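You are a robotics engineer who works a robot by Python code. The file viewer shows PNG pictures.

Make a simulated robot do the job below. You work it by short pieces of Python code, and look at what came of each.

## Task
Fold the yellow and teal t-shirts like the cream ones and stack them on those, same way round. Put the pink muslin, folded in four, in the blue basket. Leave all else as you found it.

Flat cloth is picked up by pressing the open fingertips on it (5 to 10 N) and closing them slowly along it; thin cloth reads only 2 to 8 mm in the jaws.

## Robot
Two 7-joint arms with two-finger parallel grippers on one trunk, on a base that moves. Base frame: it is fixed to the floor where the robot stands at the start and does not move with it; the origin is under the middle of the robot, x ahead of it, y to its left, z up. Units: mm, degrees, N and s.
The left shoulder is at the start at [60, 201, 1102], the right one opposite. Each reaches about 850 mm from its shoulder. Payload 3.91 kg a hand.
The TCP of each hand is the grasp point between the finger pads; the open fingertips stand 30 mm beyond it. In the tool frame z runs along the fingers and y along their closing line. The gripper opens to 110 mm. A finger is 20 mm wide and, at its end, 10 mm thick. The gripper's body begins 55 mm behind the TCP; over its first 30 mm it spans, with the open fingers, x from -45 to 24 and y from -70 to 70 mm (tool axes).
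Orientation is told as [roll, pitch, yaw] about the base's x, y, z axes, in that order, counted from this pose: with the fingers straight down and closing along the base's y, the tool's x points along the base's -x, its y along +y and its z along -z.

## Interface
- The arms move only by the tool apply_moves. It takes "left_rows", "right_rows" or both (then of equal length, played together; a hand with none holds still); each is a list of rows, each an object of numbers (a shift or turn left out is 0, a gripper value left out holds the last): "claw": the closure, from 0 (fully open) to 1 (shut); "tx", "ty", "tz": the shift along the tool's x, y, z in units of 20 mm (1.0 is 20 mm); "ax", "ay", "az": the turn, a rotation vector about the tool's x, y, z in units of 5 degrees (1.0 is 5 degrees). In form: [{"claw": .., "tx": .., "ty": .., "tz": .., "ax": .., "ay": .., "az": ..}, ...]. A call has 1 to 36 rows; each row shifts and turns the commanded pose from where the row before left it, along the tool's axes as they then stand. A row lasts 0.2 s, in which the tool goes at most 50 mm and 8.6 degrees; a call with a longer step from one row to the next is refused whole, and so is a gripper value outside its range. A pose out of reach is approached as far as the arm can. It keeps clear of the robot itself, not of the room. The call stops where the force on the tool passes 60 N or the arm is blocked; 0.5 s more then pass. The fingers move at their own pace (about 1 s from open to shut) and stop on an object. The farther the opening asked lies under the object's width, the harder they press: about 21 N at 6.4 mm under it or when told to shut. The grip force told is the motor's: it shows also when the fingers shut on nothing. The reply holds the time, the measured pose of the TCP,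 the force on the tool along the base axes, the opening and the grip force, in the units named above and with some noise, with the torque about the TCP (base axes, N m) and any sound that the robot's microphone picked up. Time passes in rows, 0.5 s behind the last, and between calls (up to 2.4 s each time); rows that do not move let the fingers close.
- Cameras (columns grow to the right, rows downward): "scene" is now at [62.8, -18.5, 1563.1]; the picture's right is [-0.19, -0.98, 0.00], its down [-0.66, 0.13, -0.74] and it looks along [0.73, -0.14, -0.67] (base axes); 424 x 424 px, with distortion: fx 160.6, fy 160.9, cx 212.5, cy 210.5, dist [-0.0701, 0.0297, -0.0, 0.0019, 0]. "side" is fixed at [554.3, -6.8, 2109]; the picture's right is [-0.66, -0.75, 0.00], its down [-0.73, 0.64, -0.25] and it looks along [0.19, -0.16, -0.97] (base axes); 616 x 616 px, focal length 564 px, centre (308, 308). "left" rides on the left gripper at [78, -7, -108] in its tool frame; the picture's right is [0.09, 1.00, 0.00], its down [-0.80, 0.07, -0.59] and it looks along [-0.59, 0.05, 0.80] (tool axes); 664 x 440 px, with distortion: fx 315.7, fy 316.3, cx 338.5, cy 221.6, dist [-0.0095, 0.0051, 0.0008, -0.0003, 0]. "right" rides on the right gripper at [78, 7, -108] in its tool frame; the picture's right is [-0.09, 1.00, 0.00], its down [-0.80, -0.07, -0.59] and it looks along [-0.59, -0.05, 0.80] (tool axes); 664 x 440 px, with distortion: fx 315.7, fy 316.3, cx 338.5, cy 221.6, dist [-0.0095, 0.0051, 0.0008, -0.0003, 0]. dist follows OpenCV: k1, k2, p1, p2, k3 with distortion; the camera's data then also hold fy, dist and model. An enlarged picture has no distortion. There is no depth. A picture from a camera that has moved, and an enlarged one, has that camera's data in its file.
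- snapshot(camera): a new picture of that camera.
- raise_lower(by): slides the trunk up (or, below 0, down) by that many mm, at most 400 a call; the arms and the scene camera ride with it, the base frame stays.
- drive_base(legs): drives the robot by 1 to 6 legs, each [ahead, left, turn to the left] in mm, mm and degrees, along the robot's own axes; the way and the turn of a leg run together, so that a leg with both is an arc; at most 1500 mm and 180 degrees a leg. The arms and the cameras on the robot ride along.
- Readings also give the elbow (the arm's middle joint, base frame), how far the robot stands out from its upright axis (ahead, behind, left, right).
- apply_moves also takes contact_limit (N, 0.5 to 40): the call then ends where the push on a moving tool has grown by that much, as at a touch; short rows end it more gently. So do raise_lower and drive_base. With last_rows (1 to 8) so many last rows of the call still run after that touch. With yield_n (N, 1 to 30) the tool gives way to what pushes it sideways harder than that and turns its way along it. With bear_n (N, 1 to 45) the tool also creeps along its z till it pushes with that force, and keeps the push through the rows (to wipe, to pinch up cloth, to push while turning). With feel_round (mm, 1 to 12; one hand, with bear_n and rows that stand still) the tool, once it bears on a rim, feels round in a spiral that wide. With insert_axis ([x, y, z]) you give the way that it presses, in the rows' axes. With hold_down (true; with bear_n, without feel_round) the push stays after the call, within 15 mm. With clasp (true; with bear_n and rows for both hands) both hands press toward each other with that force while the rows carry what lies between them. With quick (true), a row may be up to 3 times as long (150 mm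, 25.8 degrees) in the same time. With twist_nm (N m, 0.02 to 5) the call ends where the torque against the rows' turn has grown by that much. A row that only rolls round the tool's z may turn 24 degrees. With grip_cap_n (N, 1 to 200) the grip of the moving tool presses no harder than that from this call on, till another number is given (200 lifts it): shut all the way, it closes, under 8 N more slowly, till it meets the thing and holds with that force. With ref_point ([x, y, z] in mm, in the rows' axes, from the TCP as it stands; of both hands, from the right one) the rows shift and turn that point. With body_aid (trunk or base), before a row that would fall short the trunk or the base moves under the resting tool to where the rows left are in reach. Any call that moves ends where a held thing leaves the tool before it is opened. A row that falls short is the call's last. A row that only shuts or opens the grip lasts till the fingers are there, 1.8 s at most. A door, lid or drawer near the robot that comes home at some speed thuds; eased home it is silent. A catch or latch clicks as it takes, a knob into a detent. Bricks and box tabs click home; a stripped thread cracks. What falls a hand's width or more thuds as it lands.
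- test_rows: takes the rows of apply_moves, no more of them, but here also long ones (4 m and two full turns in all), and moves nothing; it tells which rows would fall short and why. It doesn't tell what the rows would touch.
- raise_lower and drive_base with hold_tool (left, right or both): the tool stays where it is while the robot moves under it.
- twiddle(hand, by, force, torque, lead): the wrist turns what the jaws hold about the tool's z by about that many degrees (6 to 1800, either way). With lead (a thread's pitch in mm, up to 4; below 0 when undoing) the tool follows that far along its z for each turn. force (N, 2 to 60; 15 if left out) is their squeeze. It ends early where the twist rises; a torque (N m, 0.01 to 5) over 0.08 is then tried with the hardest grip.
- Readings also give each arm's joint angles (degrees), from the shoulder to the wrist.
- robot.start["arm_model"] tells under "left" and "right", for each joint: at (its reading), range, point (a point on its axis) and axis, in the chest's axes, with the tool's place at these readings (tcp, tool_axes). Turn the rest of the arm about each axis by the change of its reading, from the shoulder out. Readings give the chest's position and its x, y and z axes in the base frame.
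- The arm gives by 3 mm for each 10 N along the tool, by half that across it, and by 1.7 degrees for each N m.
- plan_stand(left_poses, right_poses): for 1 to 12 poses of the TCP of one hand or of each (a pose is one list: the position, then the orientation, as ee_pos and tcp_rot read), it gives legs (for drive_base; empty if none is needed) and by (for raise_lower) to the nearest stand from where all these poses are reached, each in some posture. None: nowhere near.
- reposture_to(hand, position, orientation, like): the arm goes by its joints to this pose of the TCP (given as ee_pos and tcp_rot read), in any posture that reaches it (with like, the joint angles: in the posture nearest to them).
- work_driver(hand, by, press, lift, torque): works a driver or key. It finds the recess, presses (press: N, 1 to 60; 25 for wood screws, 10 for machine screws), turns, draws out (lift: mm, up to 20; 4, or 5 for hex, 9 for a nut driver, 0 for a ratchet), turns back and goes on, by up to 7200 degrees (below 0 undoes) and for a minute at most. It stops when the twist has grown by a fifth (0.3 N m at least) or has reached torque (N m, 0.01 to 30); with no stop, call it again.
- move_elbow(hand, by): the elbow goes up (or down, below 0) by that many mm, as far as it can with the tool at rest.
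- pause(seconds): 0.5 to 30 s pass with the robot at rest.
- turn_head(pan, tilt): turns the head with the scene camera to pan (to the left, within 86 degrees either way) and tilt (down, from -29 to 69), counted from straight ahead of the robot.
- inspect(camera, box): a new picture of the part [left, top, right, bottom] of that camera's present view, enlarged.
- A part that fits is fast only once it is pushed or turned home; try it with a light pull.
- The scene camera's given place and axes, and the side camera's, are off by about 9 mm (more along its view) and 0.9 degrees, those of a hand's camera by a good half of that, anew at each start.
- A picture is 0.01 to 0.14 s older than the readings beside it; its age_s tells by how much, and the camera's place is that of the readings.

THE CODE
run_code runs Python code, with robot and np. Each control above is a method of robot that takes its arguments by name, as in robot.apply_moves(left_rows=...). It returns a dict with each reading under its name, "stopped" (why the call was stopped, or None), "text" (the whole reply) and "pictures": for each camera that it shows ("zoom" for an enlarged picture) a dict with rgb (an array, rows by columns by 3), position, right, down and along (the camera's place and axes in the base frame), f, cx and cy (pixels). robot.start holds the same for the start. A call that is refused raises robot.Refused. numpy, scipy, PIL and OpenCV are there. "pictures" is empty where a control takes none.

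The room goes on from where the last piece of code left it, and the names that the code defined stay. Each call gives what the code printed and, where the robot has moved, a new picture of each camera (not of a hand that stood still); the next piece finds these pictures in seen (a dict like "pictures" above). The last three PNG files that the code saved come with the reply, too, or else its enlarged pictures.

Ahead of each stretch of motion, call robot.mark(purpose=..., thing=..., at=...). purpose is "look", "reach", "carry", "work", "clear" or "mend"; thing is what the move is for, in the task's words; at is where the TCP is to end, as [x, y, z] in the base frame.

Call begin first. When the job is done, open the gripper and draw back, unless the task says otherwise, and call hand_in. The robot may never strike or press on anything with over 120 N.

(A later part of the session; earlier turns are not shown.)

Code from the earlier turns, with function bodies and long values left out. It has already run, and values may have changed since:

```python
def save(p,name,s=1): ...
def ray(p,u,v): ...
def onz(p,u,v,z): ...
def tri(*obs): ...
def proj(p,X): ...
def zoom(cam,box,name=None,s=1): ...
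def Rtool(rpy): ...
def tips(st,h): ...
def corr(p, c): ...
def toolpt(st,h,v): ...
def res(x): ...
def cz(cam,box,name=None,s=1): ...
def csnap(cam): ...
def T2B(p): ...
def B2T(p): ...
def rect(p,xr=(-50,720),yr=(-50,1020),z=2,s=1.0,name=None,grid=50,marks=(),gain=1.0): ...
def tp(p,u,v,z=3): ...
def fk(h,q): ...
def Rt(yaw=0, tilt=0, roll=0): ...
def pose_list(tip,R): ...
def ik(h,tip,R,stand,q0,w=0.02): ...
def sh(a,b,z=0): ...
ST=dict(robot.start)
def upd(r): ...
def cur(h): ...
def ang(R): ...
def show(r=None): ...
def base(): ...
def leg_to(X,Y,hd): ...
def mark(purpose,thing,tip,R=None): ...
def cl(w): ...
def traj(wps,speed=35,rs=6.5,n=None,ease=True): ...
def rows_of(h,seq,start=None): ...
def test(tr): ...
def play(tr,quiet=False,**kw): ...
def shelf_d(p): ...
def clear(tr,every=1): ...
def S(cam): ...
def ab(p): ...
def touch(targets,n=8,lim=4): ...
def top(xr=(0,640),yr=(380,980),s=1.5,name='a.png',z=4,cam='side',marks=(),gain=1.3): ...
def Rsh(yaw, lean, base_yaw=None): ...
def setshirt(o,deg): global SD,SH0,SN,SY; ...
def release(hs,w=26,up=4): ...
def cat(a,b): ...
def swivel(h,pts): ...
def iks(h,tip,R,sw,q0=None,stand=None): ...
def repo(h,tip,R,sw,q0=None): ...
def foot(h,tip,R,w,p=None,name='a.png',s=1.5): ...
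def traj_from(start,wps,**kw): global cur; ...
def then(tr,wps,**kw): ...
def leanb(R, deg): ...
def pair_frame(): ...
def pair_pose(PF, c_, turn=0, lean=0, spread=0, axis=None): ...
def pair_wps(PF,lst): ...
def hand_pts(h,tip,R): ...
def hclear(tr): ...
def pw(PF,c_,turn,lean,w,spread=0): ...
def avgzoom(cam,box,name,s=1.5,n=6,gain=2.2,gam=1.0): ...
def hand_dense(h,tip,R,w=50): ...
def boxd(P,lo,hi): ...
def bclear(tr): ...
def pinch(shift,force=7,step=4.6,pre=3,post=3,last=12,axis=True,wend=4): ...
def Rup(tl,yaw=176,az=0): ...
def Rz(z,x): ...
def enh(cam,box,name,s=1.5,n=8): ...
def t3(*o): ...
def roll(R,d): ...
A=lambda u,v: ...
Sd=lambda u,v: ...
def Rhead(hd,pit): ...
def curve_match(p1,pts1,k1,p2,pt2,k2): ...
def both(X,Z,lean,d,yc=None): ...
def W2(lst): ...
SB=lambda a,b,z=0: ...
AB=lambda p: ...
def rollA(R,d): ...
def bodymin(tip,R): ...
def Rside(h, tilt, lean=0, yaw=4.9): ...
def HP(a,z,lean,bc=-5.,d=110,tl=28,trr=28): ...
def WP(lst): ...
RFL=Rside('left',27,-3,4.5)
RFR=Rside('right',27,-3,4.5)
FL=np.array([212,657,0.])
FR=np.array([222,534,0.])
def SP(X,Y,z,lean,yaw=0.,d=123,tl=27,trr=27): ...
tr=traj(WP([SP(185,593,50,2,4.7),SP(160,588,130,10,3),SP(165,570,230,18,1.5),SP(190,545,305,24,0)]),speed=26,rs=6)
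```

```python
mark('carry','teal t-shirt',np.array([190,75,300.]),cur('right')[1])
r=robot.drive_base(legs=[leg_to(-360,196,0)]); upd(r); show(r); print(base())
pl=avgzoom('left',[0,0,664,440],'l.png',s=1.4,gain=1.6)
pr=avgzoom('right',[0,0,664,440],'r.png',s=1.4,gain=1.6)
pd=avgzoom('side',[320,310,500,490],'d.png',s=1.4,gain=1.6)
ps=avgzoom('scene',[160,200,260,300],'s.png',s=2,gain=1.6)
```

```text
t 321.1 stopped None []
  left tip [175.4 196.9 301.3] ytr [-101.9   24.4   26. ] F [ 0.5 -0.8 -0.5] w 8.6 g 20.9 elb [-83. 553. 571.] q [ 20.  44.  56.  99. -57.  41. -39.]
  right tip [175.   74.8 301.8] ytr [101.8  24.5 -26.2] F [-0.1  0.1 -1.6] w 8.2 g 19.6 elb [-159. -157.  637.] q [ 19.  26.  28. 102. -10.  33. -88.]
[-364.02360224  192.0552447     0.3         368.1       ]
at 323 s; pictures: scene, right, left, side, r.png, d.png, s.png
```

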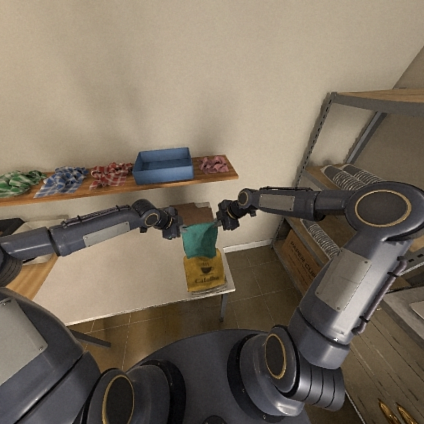

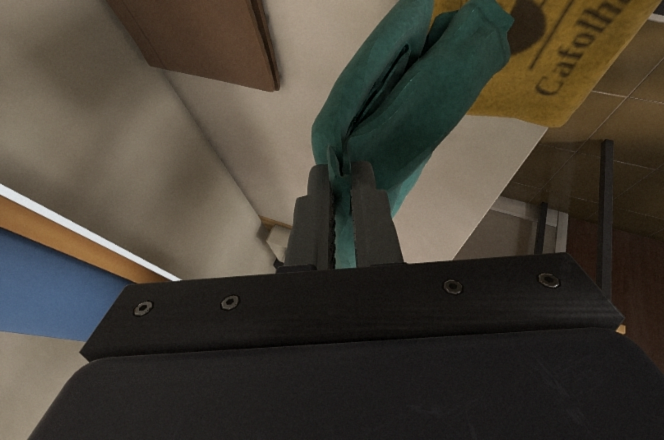

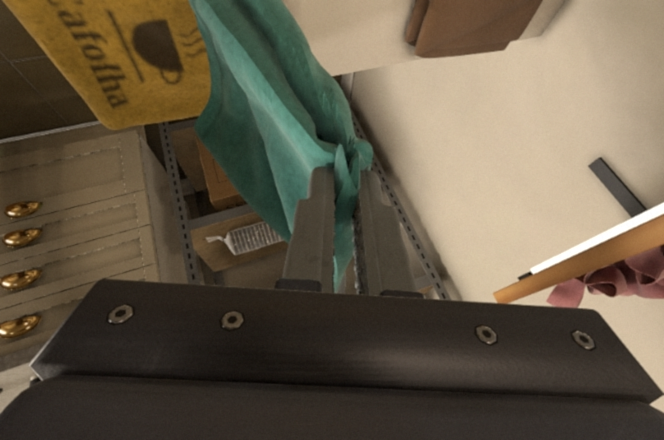

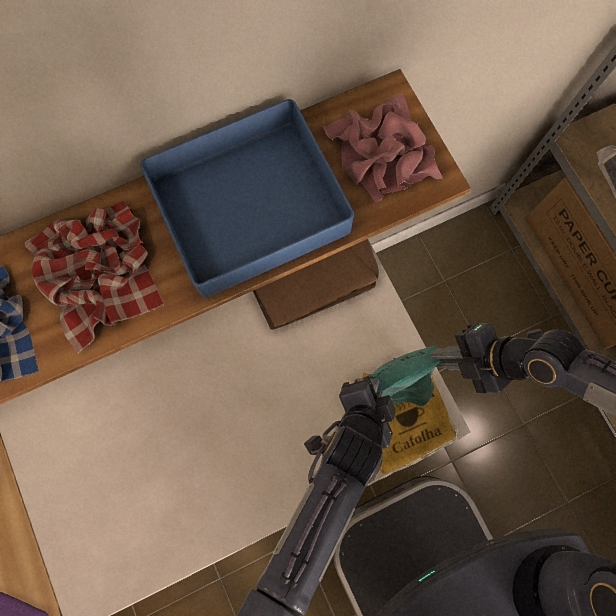

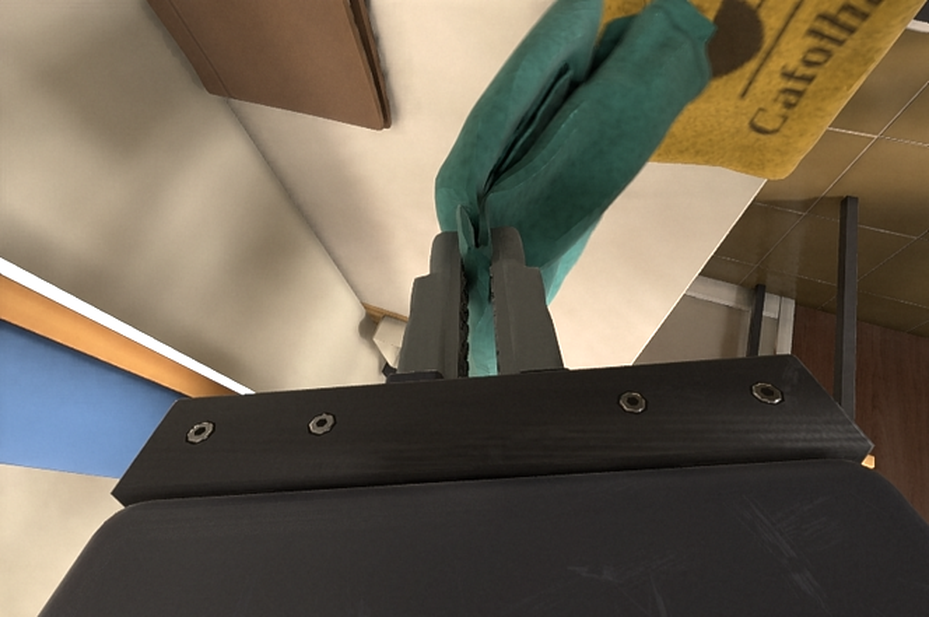

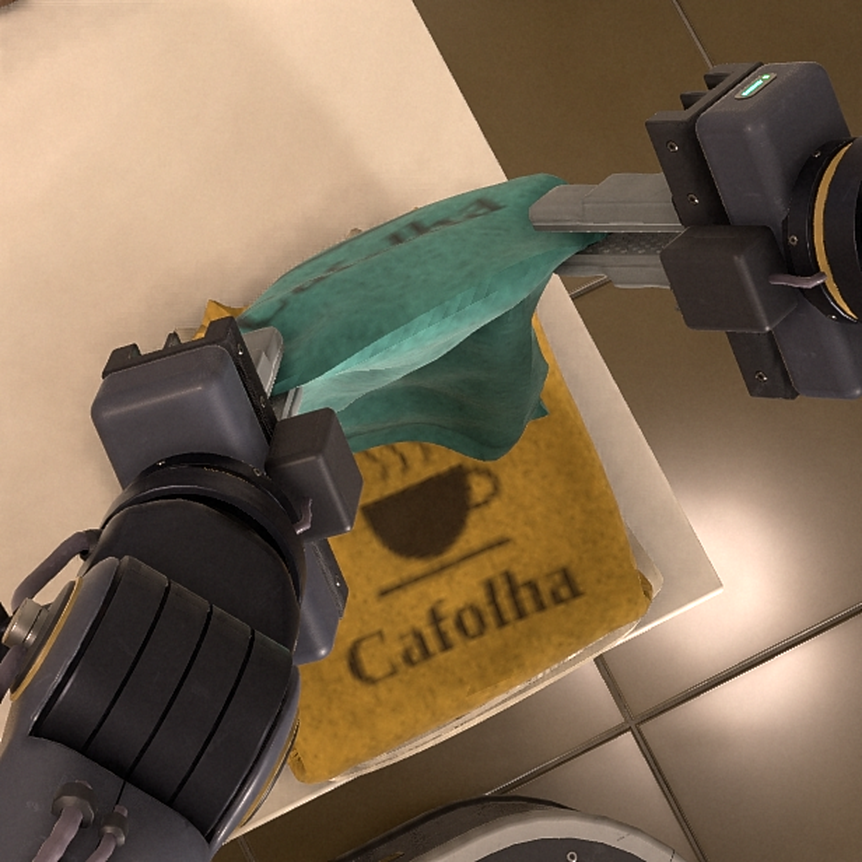

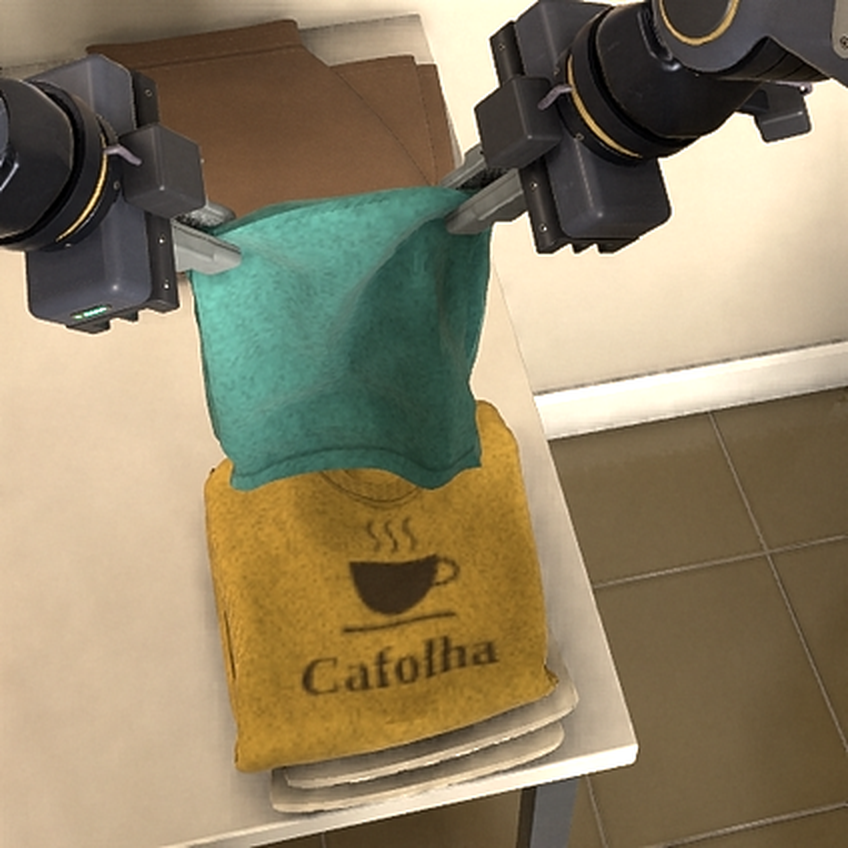

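```python
for n,a,b in [('hem bulge',(495,460),(430,490)),('hem R',(548,415),(481,466)),('hem mid',(410,441),(360,467)),('handle',(497,485),(457,570)),('C',(350,665),(304,680)),('a',(583,592),(497,662)),('nearL',(303,780),(238,768)),('nearR',(645,600),(557,685)),('line',(380,593),(343,630))]:
    print(n,t3((pd,a[0]/1.4,a[1]/1.4),(ps,b[0]/2,b[1]/2)))
```

```text
hem bulge (array([104.4, 103.4, 147.1]), [0.8, 0.8])
hem R (array([111.7,  73.2, 149.8]), [0.1, 0.1])
hem mid (array([126.6, 136.7, 149.2]), [4.2, 4.2])
handle (array([92.3, 90.7, 72.4]), [0.2, 0.2])
C (array([ 49.4, 187.9,  63.3]), [0.3, 0.3])
a (array([33.2, 79.2, 74. ]), [0.6, 0.6])
nearL (array([ 13. , 229.3,  53.9]), [0.3, 0.3])
nearR (array([17.5, 50.3, 63.9]), [2.1, 2.1])
line (array([ 72. , 161.8,  67.4]), [0.7, 0.7])
at 323 s; pictures: none, as the robot has not moved
```

```python
def bodypts(tip,R):
    return np.array([tip+R@np.array([x,y,z]) for x in(-45,24) for y in(-70,70) for z in(-85,-115)])
for lean in (45,50,57):
    P=SP(42,136,97,lean)
    for h in P:
        q=bodypts(*P[h]); print(lean,h,q[q[:,2].argsort()[:2]].round())
for tl in (27,35,20):
    t1=traj(WP([SP(215,137,290,36,0,123,tl),SP(238,137,258,48,0,123,tl)]),speed=16,rs=5)
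    t2=then(t1,WP([SP(205,137,222,49,0,123,tl),SP(140,137,172,49,0,123,tl),SP(80,137,128,48,0,123,tl),SP(42,137,98,47,0,123,tl)]),speed=18)
    print('tl',tl); clear(t2); test(t2)
```

```text
45 left [[-53. 257.  93.]
 [-72. 271. 112.]]
45 right [[-53.  15.  93.]
 [-72.   1. 112.]]
50 left [[-53. 257.  85.]
 [-73. 271. 102.]]
50 right [[-53.  15.  85.]
 [-73.   1. 102.]]
57 left [[-51. 257.  74.]
 [-73. 271.  88.]]
57 right [[-51.  15.  74.]
 [-73.   1.  88.]]
tl 27
left wrist-shelf 333 forearm-shelf 333 ik err 6.9 q end [  63.  118.   63.  135. -164.   71.  -27.] elbow [-172.  590.  128.] wrist [-104.  309.  246.]
right wrist-shelf 333 forearm-shelf 333 ik err 0.0 q end [  31.   57.   12.  138.  -26.  -50. -114.] elbow [ -61. -208.  493.] wrist [-111.  -31.  241.]
wrist-wrist 336 elbows 703
25 rows: every row is in reach
tl 35
left wrist-shelf 320 forearm-shelf 320 ik err 0.0 q end [  64.  107.   57.  134. -164.   54.  -19.] elbow [-164.  634.  177.] wrist [-99. 333. 229.]
right wrist-shelf 333 forearm-shelf 333 ik err 0.0 q end [  31.   57.   12.  138.  -26.  -50. -114.] elbow [ -61. -208.  493.] wrist [-111.  -31.  241.]
wrist-wrist 339 elbows 718
25 rows: every row is in reach
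tl 20
left wrist-shelf 342 forearm-shelf 342 ik err 5.1 q end [  18.   77.   36.  135. -164.   72.   40.] elbow [  6. 519. 403.] wrist [-117.  275.  254.]
right wrist-shelf 333 forearm-shelf 333 ik err 0.0 q end [  31.   57.   12.  138.  -26.  -50. -114.] elbow [ -61. -208.  493.] wrist [-111.  -31.  241.]
wrist-wrist 306 elbows 683
25 rows: every row is in reach
at 323 s; pictures: scene, side
```

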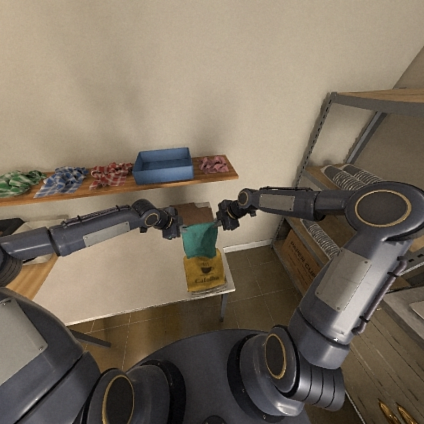

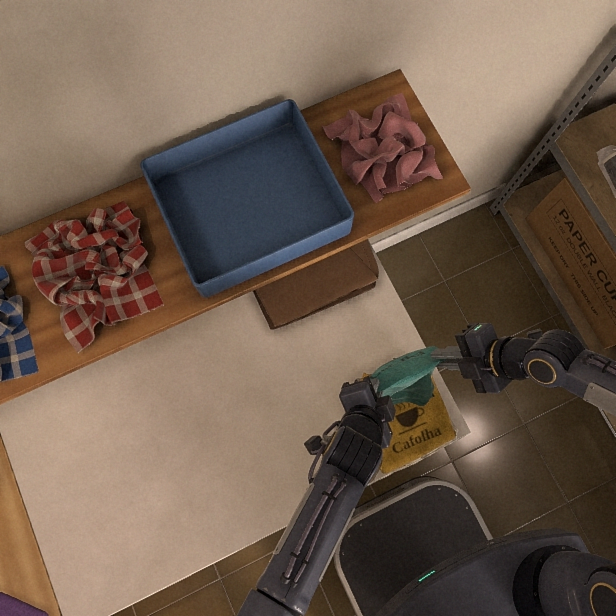

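```python
for dx in (100,160,200):
    t1=traj(WP([SP(215+dx*.6,137,290,36),SP(238+dx,137,258,48)]),speed=16,rs=5)
    t2=then(t1,WP([SP(205+dx,137,222,49),SP(140+dx,137,172,49),SP(80+dx,137,128,48),SP(42+dx,137,98,47)]),speed=18)
    print('dx',dx); clear(t2); test(t2)
tl_,Rl=cur('left')
for sw in (0,15,30,45,60):
    try: print(sw,iks('left',tl_,Rl,sw,np.array(ST['left_joint angles'])))
    except Exception as e: print(e)
```

```text
dx 100
left wrist-shelf 235 forearm-shelf 235 ik err 0.0 q end [  37.   83.   50.  118. -162.   47.   13.] elbow [-40. 600. 339.] wrist [-11. 305. 241.]
right wrist-shelf 235 forearm-shelf 235 ik err 0.0 q end [  28.   56.   18.  121.  -23.  -32. -108.] elbow [ -57. -198.  501.] wrist [-11. -31. 241.]
wrist-wrist 336 elbows 674
30 rows: every row is in reach
dx 160
left wrist-shelf 175 forearm-shelf 175 ik err 0.0 q end [  35.   83.   52.  107. -154.   39.    6.] elbow [-32. 589. 342.] wrist [ 49. 305. 241.]
right wrist-shelf 175 forearm-shelf 175 ik err 0.0 q end [  28.   59.   21.  109.  -22.  -23. -108.] elbow [ -49. -196.  487.] wrist [ 49. -31. 241.]
wrist-wrist 336 elbows 642
34 rows: every row is in reach
dx 200
left wrist-shelf 135 forearm-shelf 135 ik err 0.0 q end [  32.   83.   52.   99. -148.   33.    1.] elbow [-22. 576. 347.] wrist [ 89. 305. 241.]
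right wrist-shelf 135 forearm-shelf 135 ik err 0.0 q end [  28.   61.   24.  101.  -21.  -16. -110.] elbow [ -41. -193.  474.] wrist [ 89. -31. 241.]
wrist-wrist 336 elbows 594
36 rows: every row is in reach
0 (array([ -42.03567196,   36.30058832,  -33.47149622,   97.80076411,   40.01724311,   33.7343372 , -112.96361065]), np.float64(0.014654873262722775), array([[-305.79147969,  338.86215838,  217.2       ],
       [-306.18305834,  394.07181039,  368.29599925],
       [-261.69342322,  384.52095317,  458.94319167],
       [-157.74781981,  362.41164879,  670.30709633],
       [ -77.62421696,  343.59919357,  613.87412906],
       [  92.64573889,  303.54539393,  493.74555099],
       [ 117.24543429,  271.82759711,  436.39604052]]))
15 (array([-24.0919649 ,  32.4093898 ,  -8.21903178,  97.80366612,  13.14155951,  28.41032809, -92.58131551]), np.float64(0.010948531279551558), array([[-305.79147969,  338.86215838,  217.2       ],
       [-306.19171279,  394.08780343,  368.29013185],
       [-256.74351017,  402.8049071 ,  456.41701402],
       [-141.28801317,  423.33556873,  661.88411636],
       [ -66.4296964 ,  385.0342608 ,  608.14751597],
       [  92.6142481 ,  303.52434639,  493.74385531],
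       [ 117.23889917,  271.82867542,  436.39282218]]))
30 (array([ -4.43764929,  33.38613091,  18.60193428,  97.80978729, -17.49843303,  28.85422867, -68.28110496]), np.float64(0.006037702658757282), array([[-305.79147969,  338.86215838,  217.2       ],
       [-306.2066873 ,  394.1015003 ,  368.28508433],
       [-250.78725129,  419.30706626,  449.407372  ],
       [-121.47623794,  478.3085637 ,  638.52557611],
       [ -52.95970037,  422.42159638,  592.2599197 ],
       [  92.57550128,  303.51401908,  493.73310537],
       [ 117.23520192,  271.8332318 ,  436.38890879]]))
45 (array([ 11.29622094,  38.79668371,  41.63782735,  97.81581017, -43.01044059,  34.7673696 , -49.21708945]), np.float64(0.0020261326675739613), array([[-305.79147969,  338.86215838,  217.2       ],
       [-306.2216858 ,  394.10853304,  368.28247089],
       [-244.16442263,  433.16326031,  438.3616002 ],
       [ -99.43180152,  524.45779394,  601.72006039],
       [ -37.97117616,  453.81108289,  567.22348449],
       [  92.54967421,  303.51534105,  493.72152804],
       [ 117.23677724,  271.83672989,  436.38792063]]))
60 (array([ 21.34325504,  47.12809918,  59.36033645,  97.8202424 , -61.09850558,  44.00593899, -37.90766208]), np.float64(0.00034693651602487653), array([[-305.79147969,  338.86215838,  217.2       ],
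       [-306.23211006,  394.11090715,  368.28157268],
       [-237.28047144,  443.47855043,  423.92299007],
       [ -76.50581741,  558.81034126,  553.60837339],
       [ -22.38089951,  477.17977233,  534.49493626],
       [  92.53642144,  303.51935739,  493.71369516],
       [ 117.23868912,  271.83810851,  436.38807748]]))
at 323 s; pictures: scene, side
```

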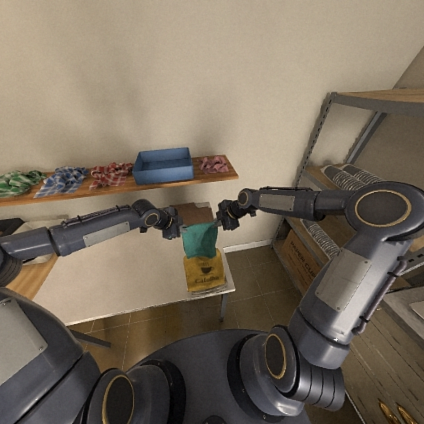

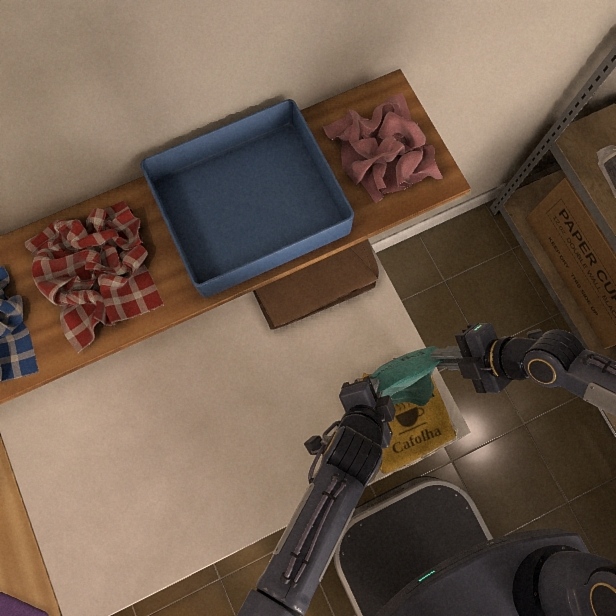

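```python
mark('carry','teal t-shirt',*SP(42,137,98,47)['left'])
r=robot.move_elbow(hand='left',by=78); upd(r); show(r)
t1=traj(WP([SP(215,137,290,36),SP(240,137,262,50)]),speed=16,rs=5)
t2=then(t1,WP([SP(205,137,222,50),SP(140,137,172,50),SP(80,137,128,49),SP(42,137,98,48)]),speed=18)
clear(t2)
if test(t2):
    r=play(t1)
    pr=avgzoom('right',[0,0,664,440],'r.png',s=1.4,gain=1.6)
    pd=avgzoom('side',[320,290,500,470],'d.png',s=1.4,gain=1.6)
    ps=avgzoom('scene',[160,200,260,300],'s.png',s=2,gain=1.6)
```

```text
t 324.0 stopped None []
  left tip [175.3 196.7 301.1] ytr [-101.8   24.4   26. ] F [ 0.6 -0.8 -0.6] w 8.6 g 21.1 elb [-123.  476.  644.] q [ -6.  32.  17.  99. -16.  28. -69.]
  right tip [175.   74.7 301.8] ytr [101.8  24.5 -26.2] F [ 0.1  0.3 -1.6] w 8.2 g 19.4 elb [-159. -157.  637.] q [ 19.  26.  28. 102. -10.  33. -88.]
left wrist-shelf 334 forearm-shelf 334 ik err 0.0 q end [-21.  67.  -9. 135.  -7. -66. -84.] elbow [-17. 335. 533.] wrist [-114.  305.  238.]
right wrist-shelf 334 forearm-shelf 334 ik err 0.0 q end [  32.   58.   12.  138.  -27.  -51. -114.] elbow [ -60. -210.  488.] wrist [-114.  -31.  238.]
wrist-wrist 336 elbows 548
25 rows: every row is in reach
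t 326.9 stopped None []
  left tip [239.8 198.8 262. ] ytr [-111.3   16.7   53.4] F [ 0.5 -0.6 -0.5] w 8.6 g 20.4 elb [-94. 418. 634.] q [-18.  40.  -5. 107. -24. -15. -71.]
  right tip [239.8  76.  261.5] ytr [111.2  17.  -53. ] F [-0.1  0.3 -1.2] w 7.8 g 19.3 elb [-115. -174.  597.] q [ 23.  36.  27. 109. -19.  -5. -98.]
at 327 s; pictures: scene, right, left, side, r.png, d.png, s.png
```

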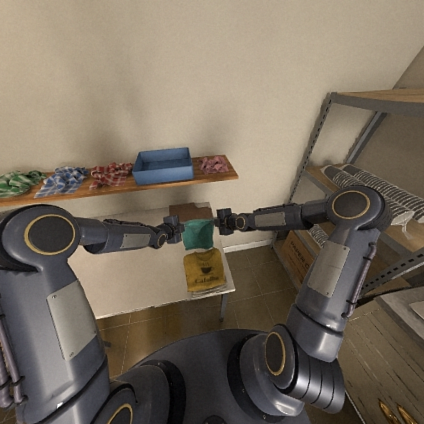

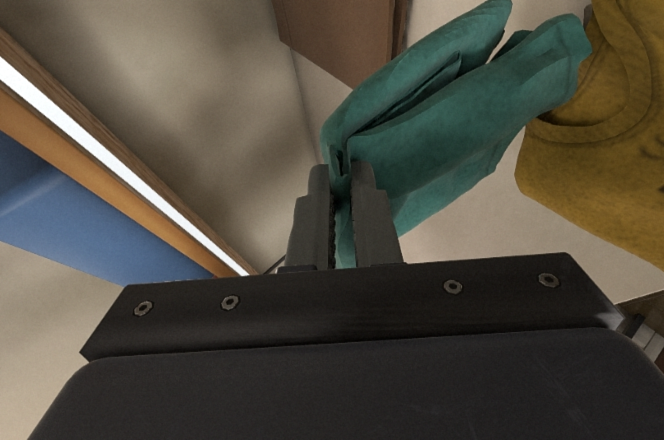

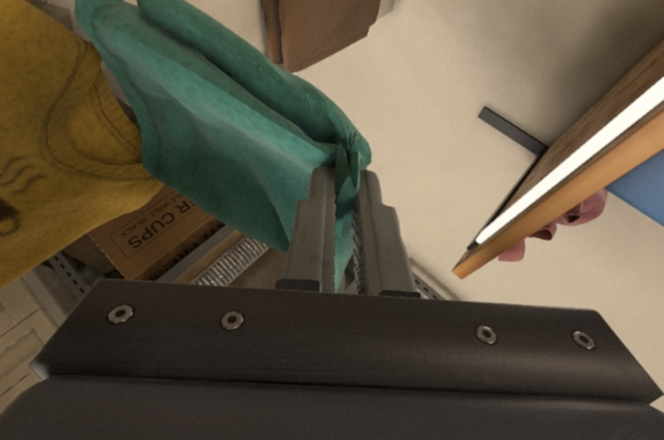

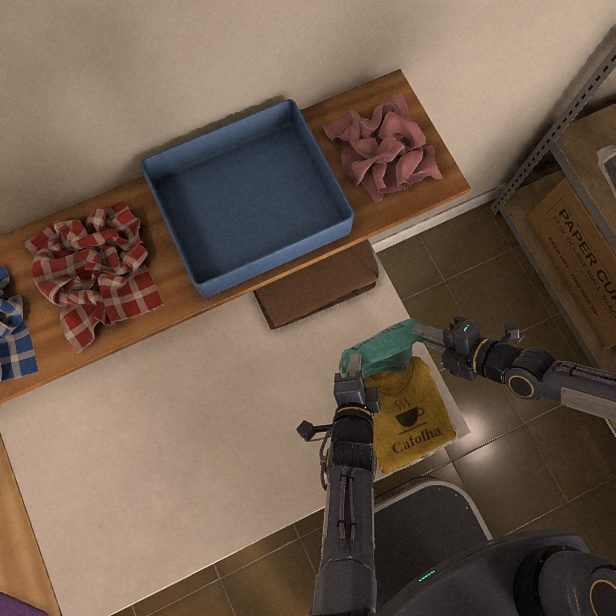

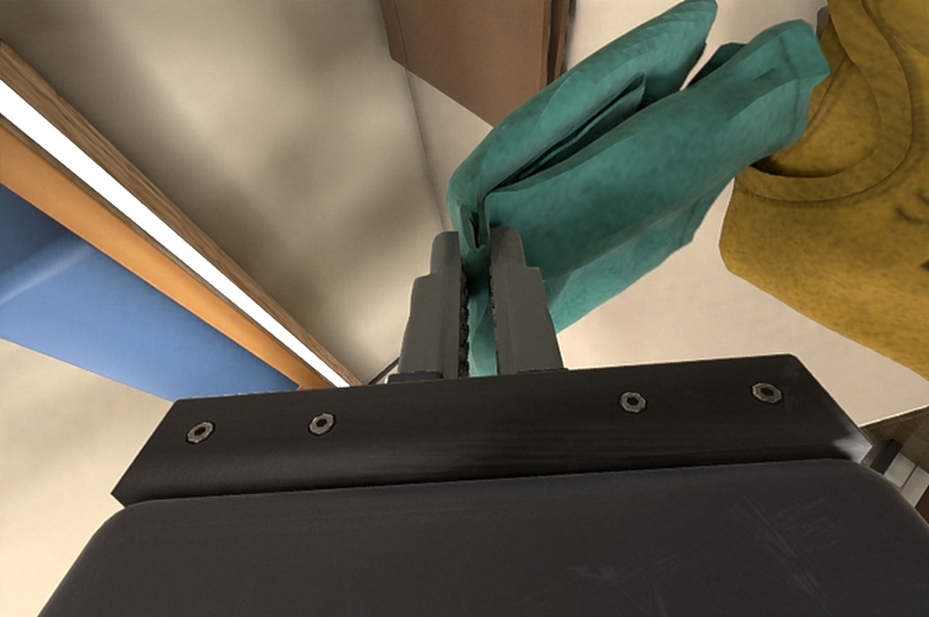

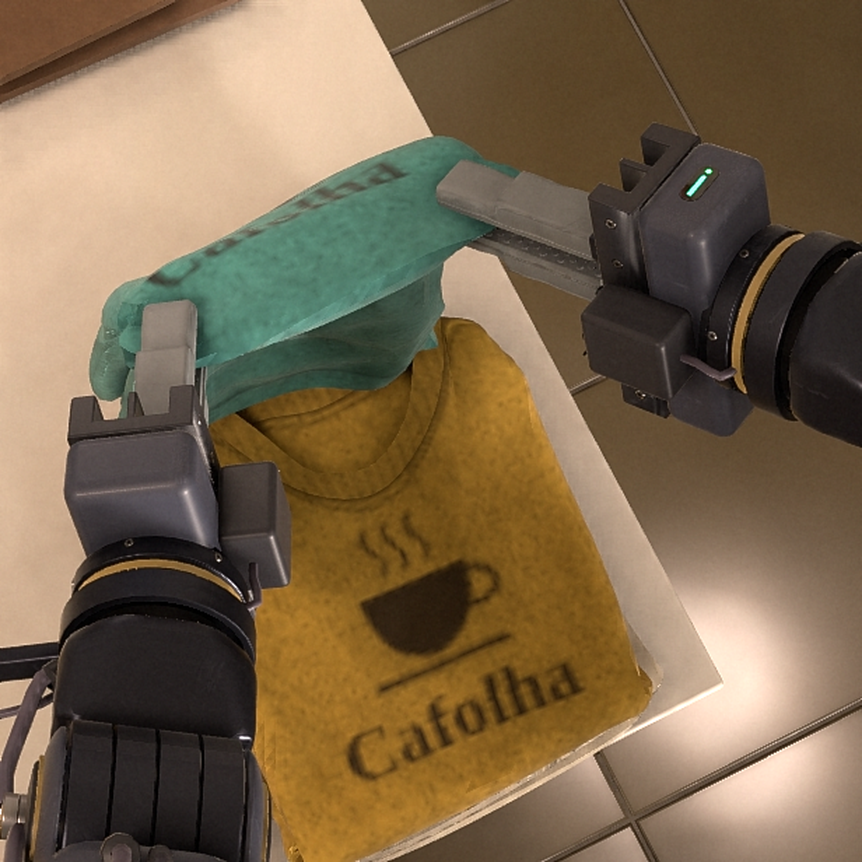

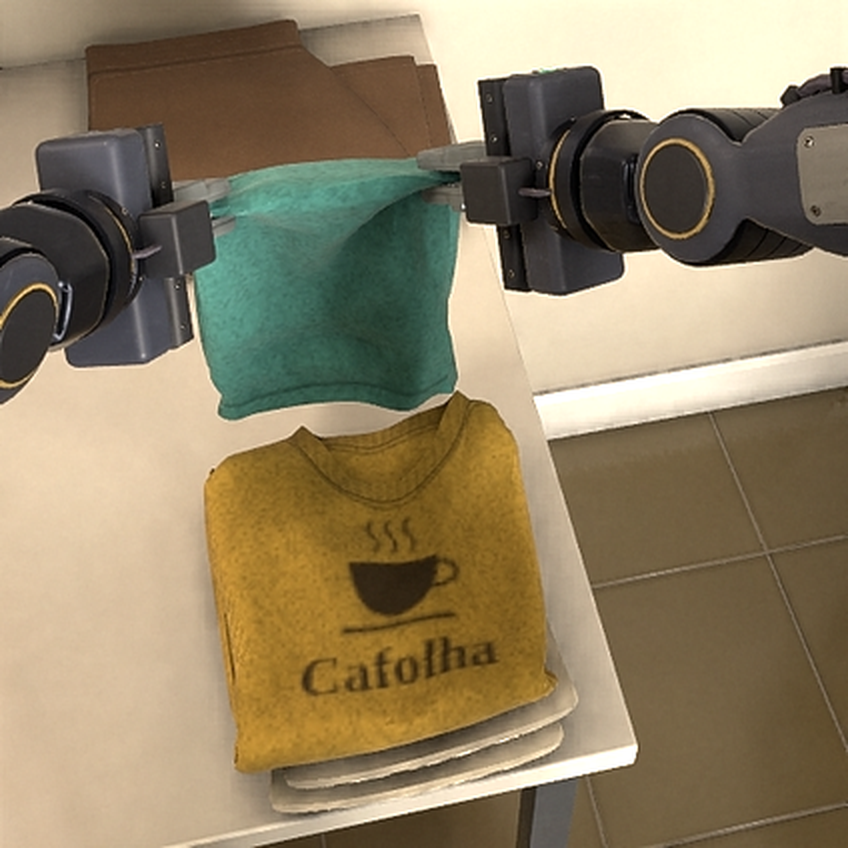

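```python
for n,a,b in [('hem bulge',(383,388),(407,412)),('hem R',(437,343),(457,389)),('Ycollar R',(447,318),(459,392)),('Yneck low',(345,500),(385,508)),('Yneck back',(340,400),(380,443)),('Yshoulder R',(522,368),(513,437))]:
    print(n,t3((pd,a[0]/1.4,a[1]/1.4),(ps,b[0]/2,b[1]/2)))
print('R',t3((pr,828/1.4,75/1.4),(ps,407/2,412/2)),t3((pr,806/1.4,22/1.4),(ps,457/2,389/2)), t3((pr,692/1.4,243/1.4),(ps,222/2,418/2)))
pl=avgzoom('left',[0,0,664,440],'l.png',s=1.4,gain=1.6)
for z in (70,90,110): print(z,tp(pr,712/1.4,3/1.4,z),tp(pl,140*1.4/1.4,5/1.4,z))
```

```text
hem bulge (array([192.2, 102.1,  95.1]), [0.3, 0.3])
hem R (array([200. ,  69.3,  98.8]), [1.2, 1.2])
Ycollar R (array([208.3,  61.4,  85. ]), [3.8, 3.8])
Yneck low (array([156.1, 128. ,  44.5]), [4.1, 4.1])
Yneck back (array([197.2, 117.8,  58.7]), [2.7, 2.7])
Yshoulder R (array([173.6,  35.5,  75. ]), [1.0, 1.0])
R (array([206.6,  98.2,  68.5]), [3.1, 3.1]) (array([217.7,  67.9,  81.8]), [5.5, 5.5]) (array([212.4, 218.5,  91.9]), [0.8, 0.8])
70 [270.  86.] [252. 194.]
90 [262.  74.] [245. 205.]
110 [254.  63.] [238. 217.]
at 327 s; pictures: l.png
```

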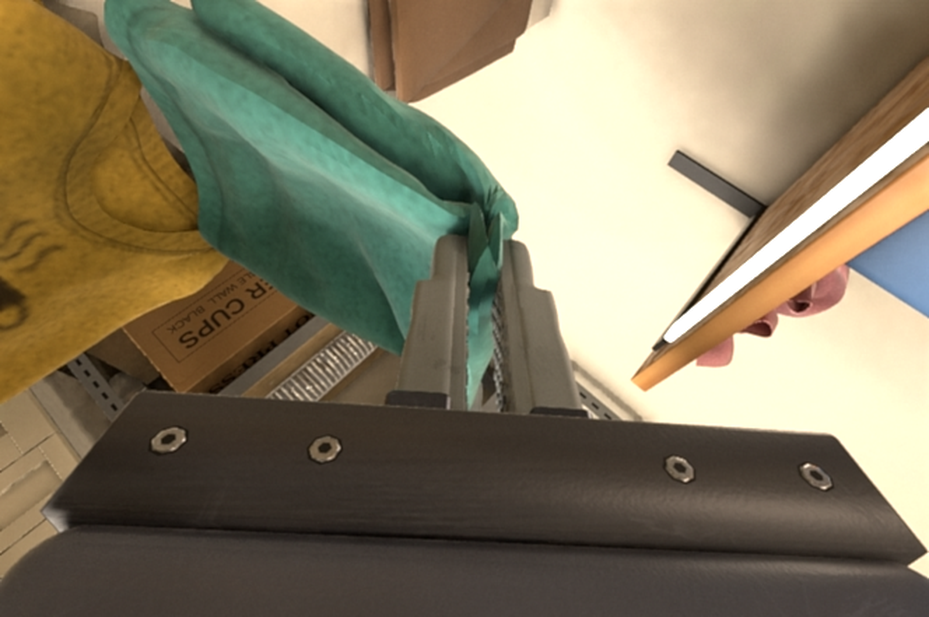

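```python
t2=traj(WP([SP(230,137,232,51),SP(188,137,221,52),SP(140,137,188,52),SP(100,137,150,52),SP(66,137,118,52),SP(44,137,100,52)]),speed=16,rs=5)
clear(t2)
if test(t2):
    r=play(t2)
    pr=avgzoom('right',[0,0,664,440],'r.png',s=1.4,gain=1.6)
    top(xr=(-40,300),yr=(-20,300),s=2.4,name='a.png',z=80)
    ps=avgzoom('scene',[160,230,250,320],'s.png',s=2,gain=1.6)
```

```text
left wrist-shelf 339 forearm-shelf 339 ik err 0.0 q end [-24.  70. -11. 135.  -6. -73. -83.] elbow [-16. 315. 523.] wrist [-121.  305.  229.]
right wrist-shelf 338 forearm-shelf 338 ik err 0.0 q end [  33.   60.   11.  138.  -29.  -56. -117.] elbow [ -57. -214.  473.] wrist [-121.  -31.  229.]
wrist-wrist 335 elbows 533
19 rows: every row is in reach
t 331.6 stopped None []
  left tip [ 43.1 198.7 101. ] ytr [-111.8   16.6   55.1] F [ 0.8 -0.7 -0.4] w 8.6 g 20.8 elb [-11. 314. 521.] q [-24.  70. -11. 136.  -6. -74. -83.]
  right tip [44.6 74.8 99.6] ytr [112.   16.3 -55.3] F [ 0.2  0.3 -0.7] w 7.8 g 19.3 elb [ -54. -216.  471.] q [  33.   60.   11.  139.  -30.  -58. -118.]
at 334 s; pictures: scene, right, left, side, r.png, a.png, s.png
```

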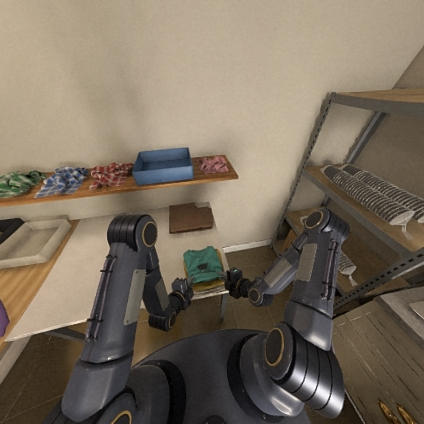

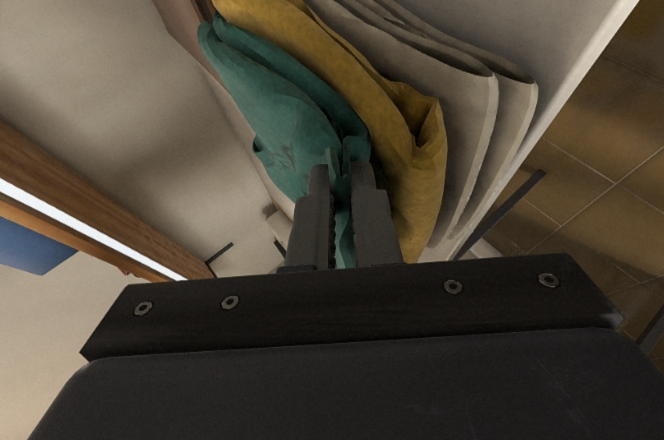

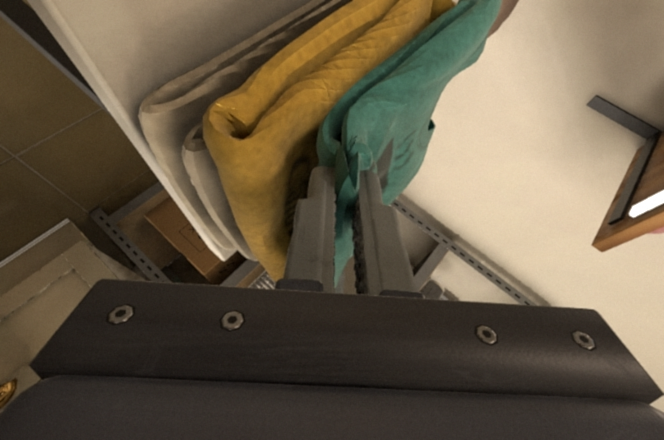

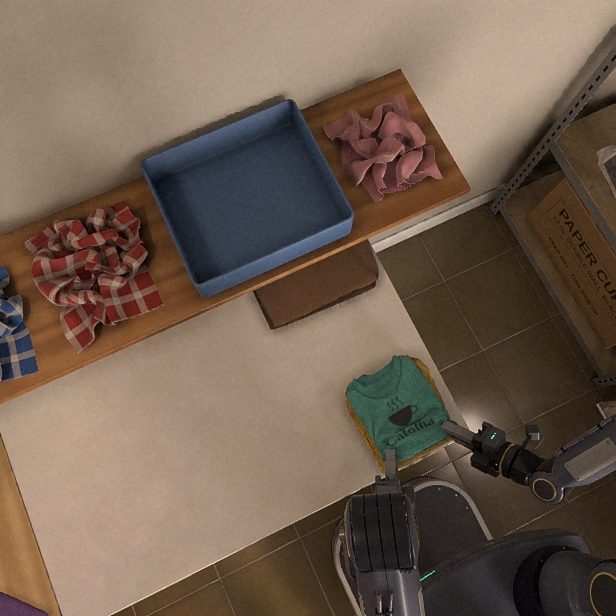

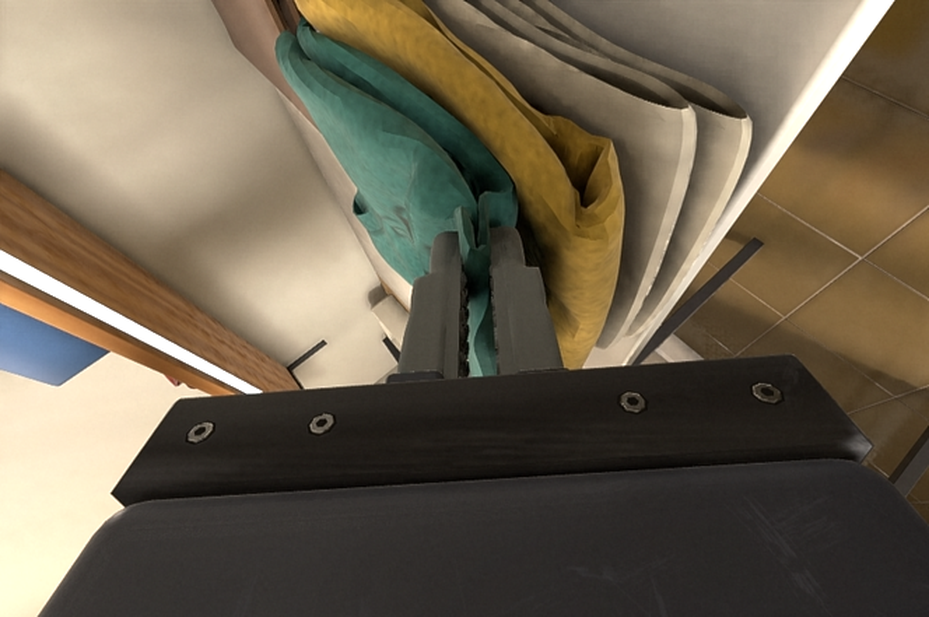

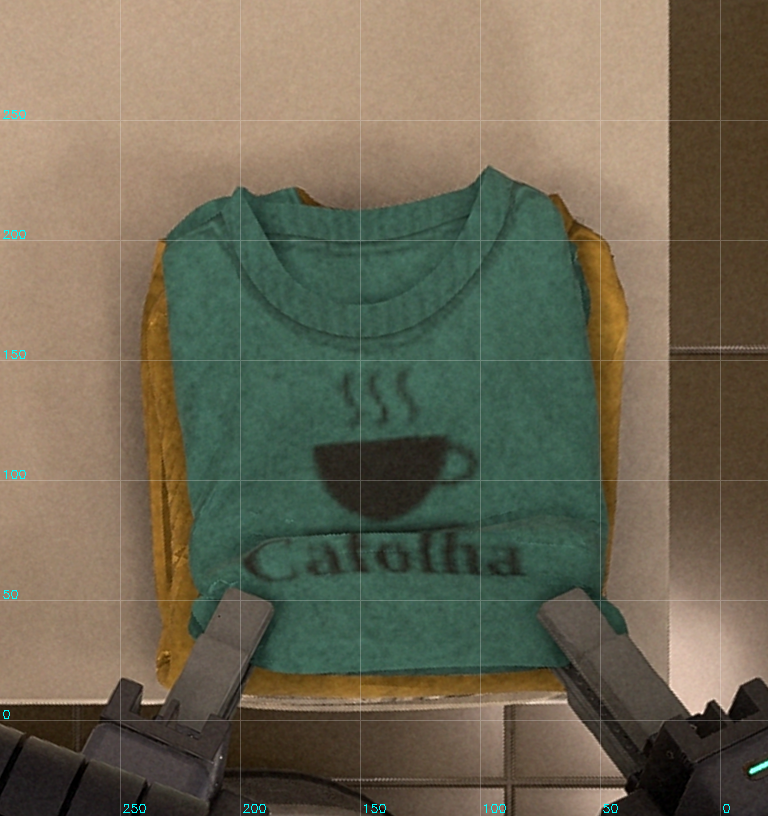

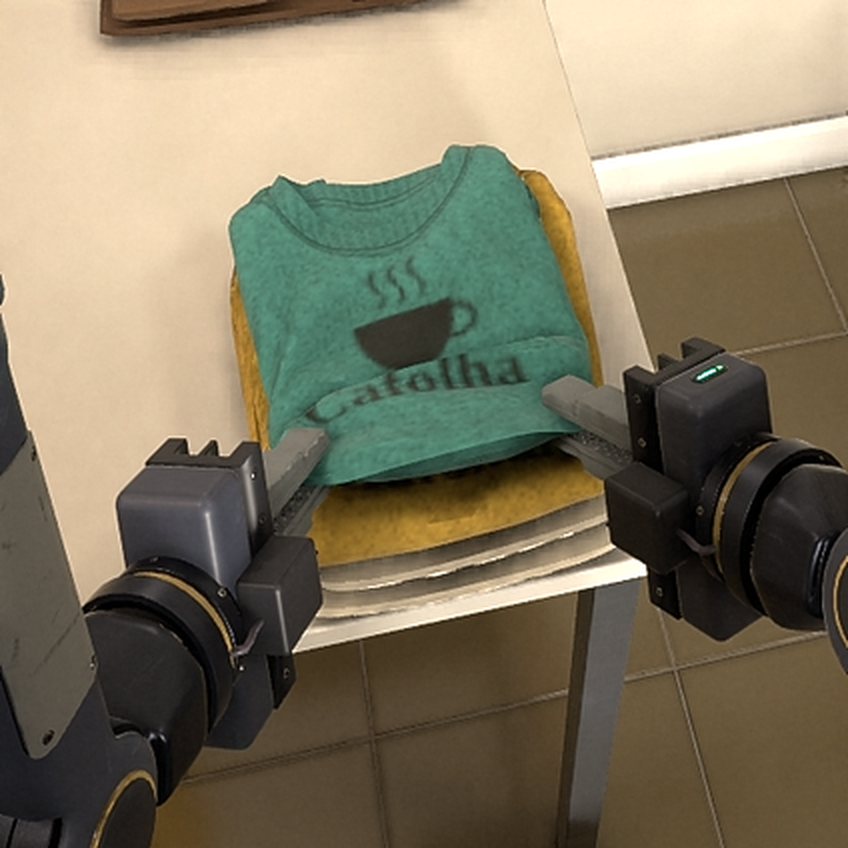

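```python
P0=SP(36,137,99,52); u=np.array([np.cos(np.radians(52)),0,np.sin(np.radians(52))])
tr=traj(WP([P0]),n=3)
trb=traj(WP([P0]),n=3)
P1={h:(P0[h][0]+u*8.5,P0[h][1],24) for h in P0}
tr=then(tr,WP([P1]),n=4,ease=False)
P2={h:(P1[h][0]+np.array([-18,s_*30,3]),P1[h][1],26) for h,s_ in (('left',1),('right',-1))}
P3={h:(P1[h][0]+np.array([-22,s_*68,16]),Rside(h,27,46,0),28) for h,s_ in (('left',1),('right',-1))}
P4={h:(P1[h][0]+np.array([10,s_*95,90]),Rside(h,24,38,0),30) for h,s_ in (('left',1),('right',-1))}
tr=then(tr,WP([P1]),n=2)
tr=then(tr,WP([P2,P3,P4]),speed=14)
clear(tr)
if test(tr):
    mark('clear','teal t-shirt',*P4['right'][:2])
    r=play(tr)
    top(xr=(-40,300),yr=(-20,300),s=2.4,name='a.png',z=80)
    ps=avgzoom('scene',[160,230,250,320],'s.png',s=2,gain=1.6)
```

```text
left wrist-shelf 498 forearm-shelf 469 ik err 0.0 q end [-19.  29. -20. 140. -35. -28. -64.] elbow [-150.  444.  664.] wrist [-81. 389. 365.]
right wrist-shelf 498 forearm-shelf 498 ik err 0.0 q end [ 57.  24.  37. 135. -63.  -8. -66.] elbow [-227. -224.  618.] wrist [ -81. -115.  365.]
wrist-wrist 336 elbows 532
23 rows: every row is in reach
t 341.3 stopped None []
  left tip [ 51.4 293.7 195.9] ytr [-105.4   18.7   40.4] F [ 0.8 -0.2 -0.5] w 28.5 g 0.1 elb [-150.  444.  666.] q [-20.  29. -22. 141. -35. -28. -64.]
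  right tip [ 51.  -19.2 195.6] ytr [105.5  18.5 -40.7] F [ 0.1 -0.1 -1.3] w 31.2 g 0.1 elb [-224. -215.  625.] q [ 54.  23.  34. 137. -66. -10. -62.]
at 341 s; pictures: scene, right, left, side, a.png, s.png
```

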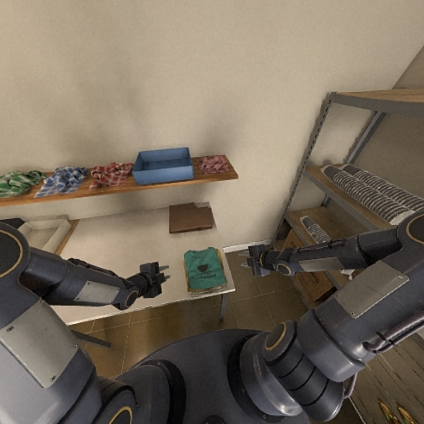

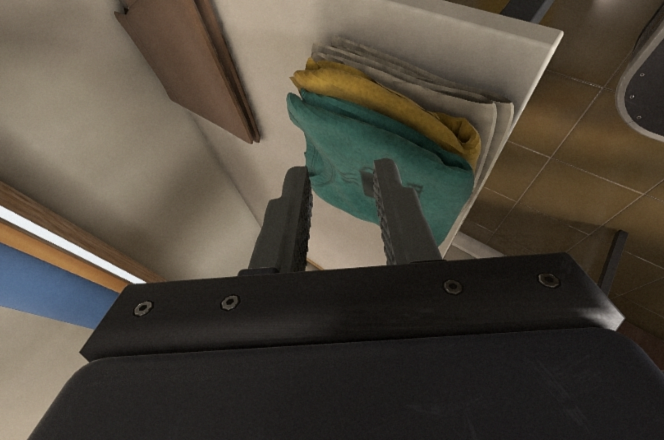

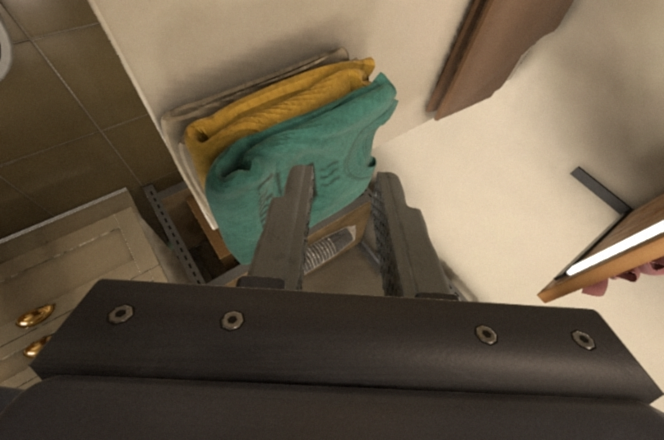

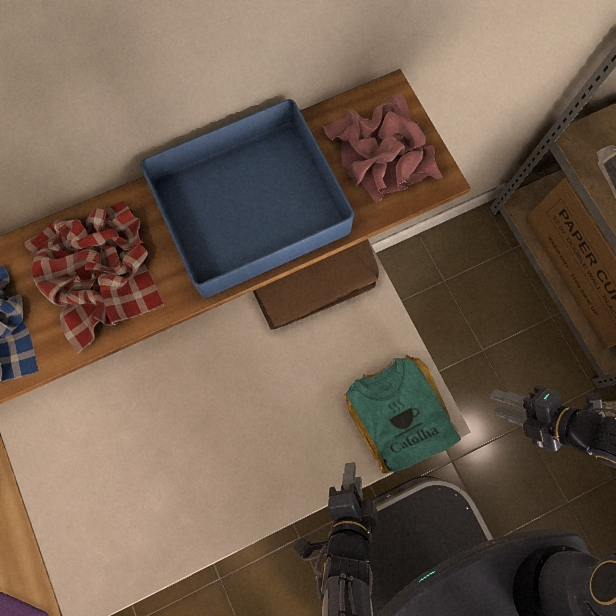

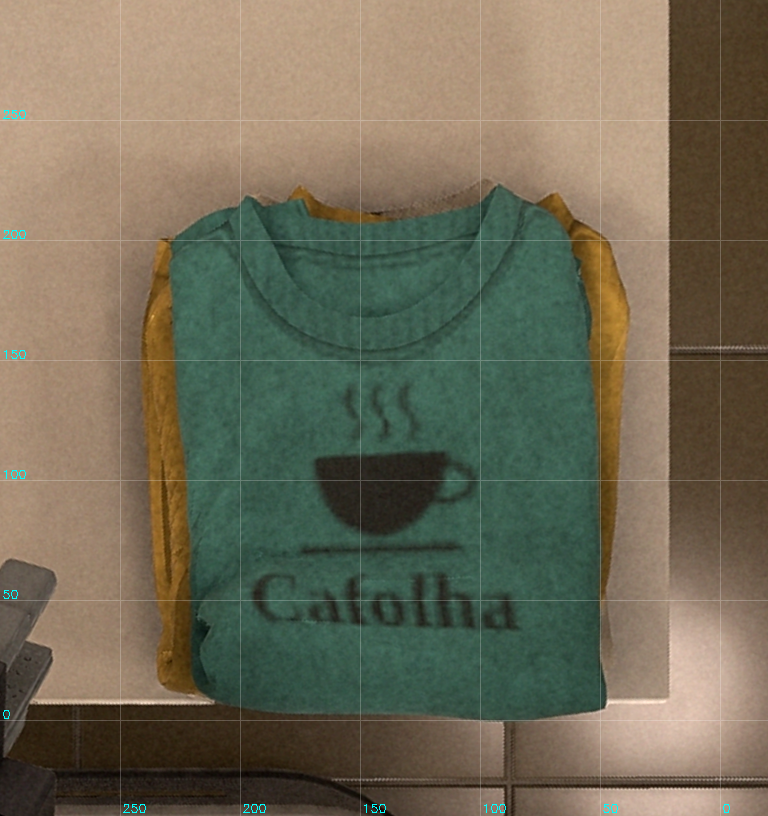

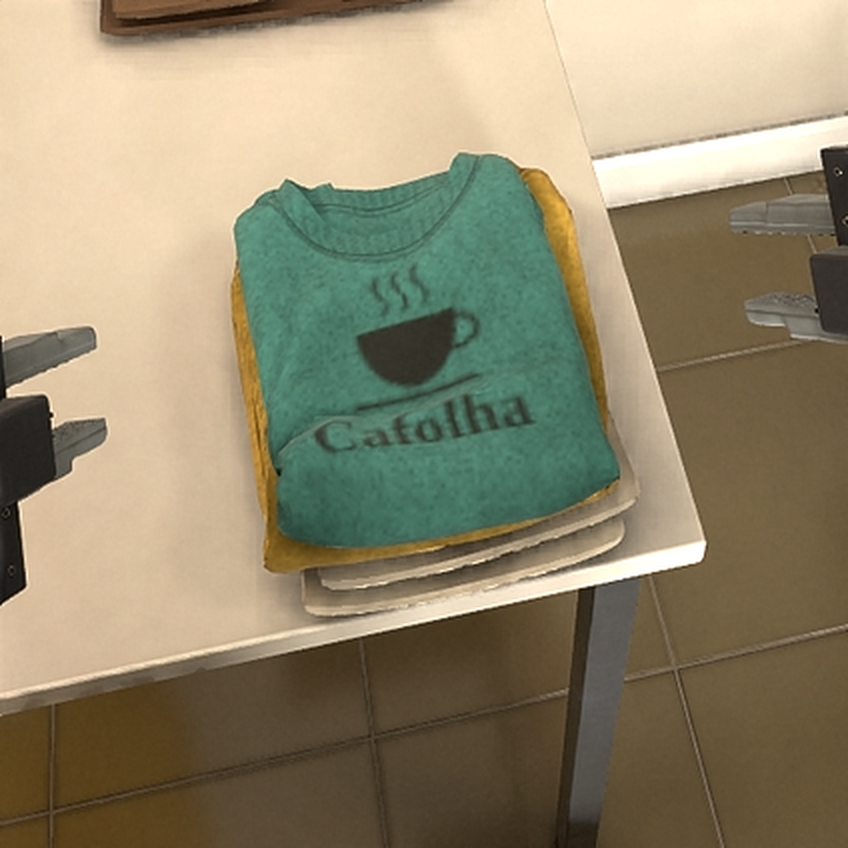

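```python
pdm=avgzoom('side',[315,80,455,220],'d.png',s=1.7,gain=1.7,n=8)
psm=avgzoom('scene',[194,144,236,186],'s.png',s=2.3,gain=1.6,n=8)
top(xr=(400,720),yr=(-130,160),s=3,name='a.png',z=388,gain=1.7)
```

```text
at 341 s; pictures: d.png, s.png, a.png
```

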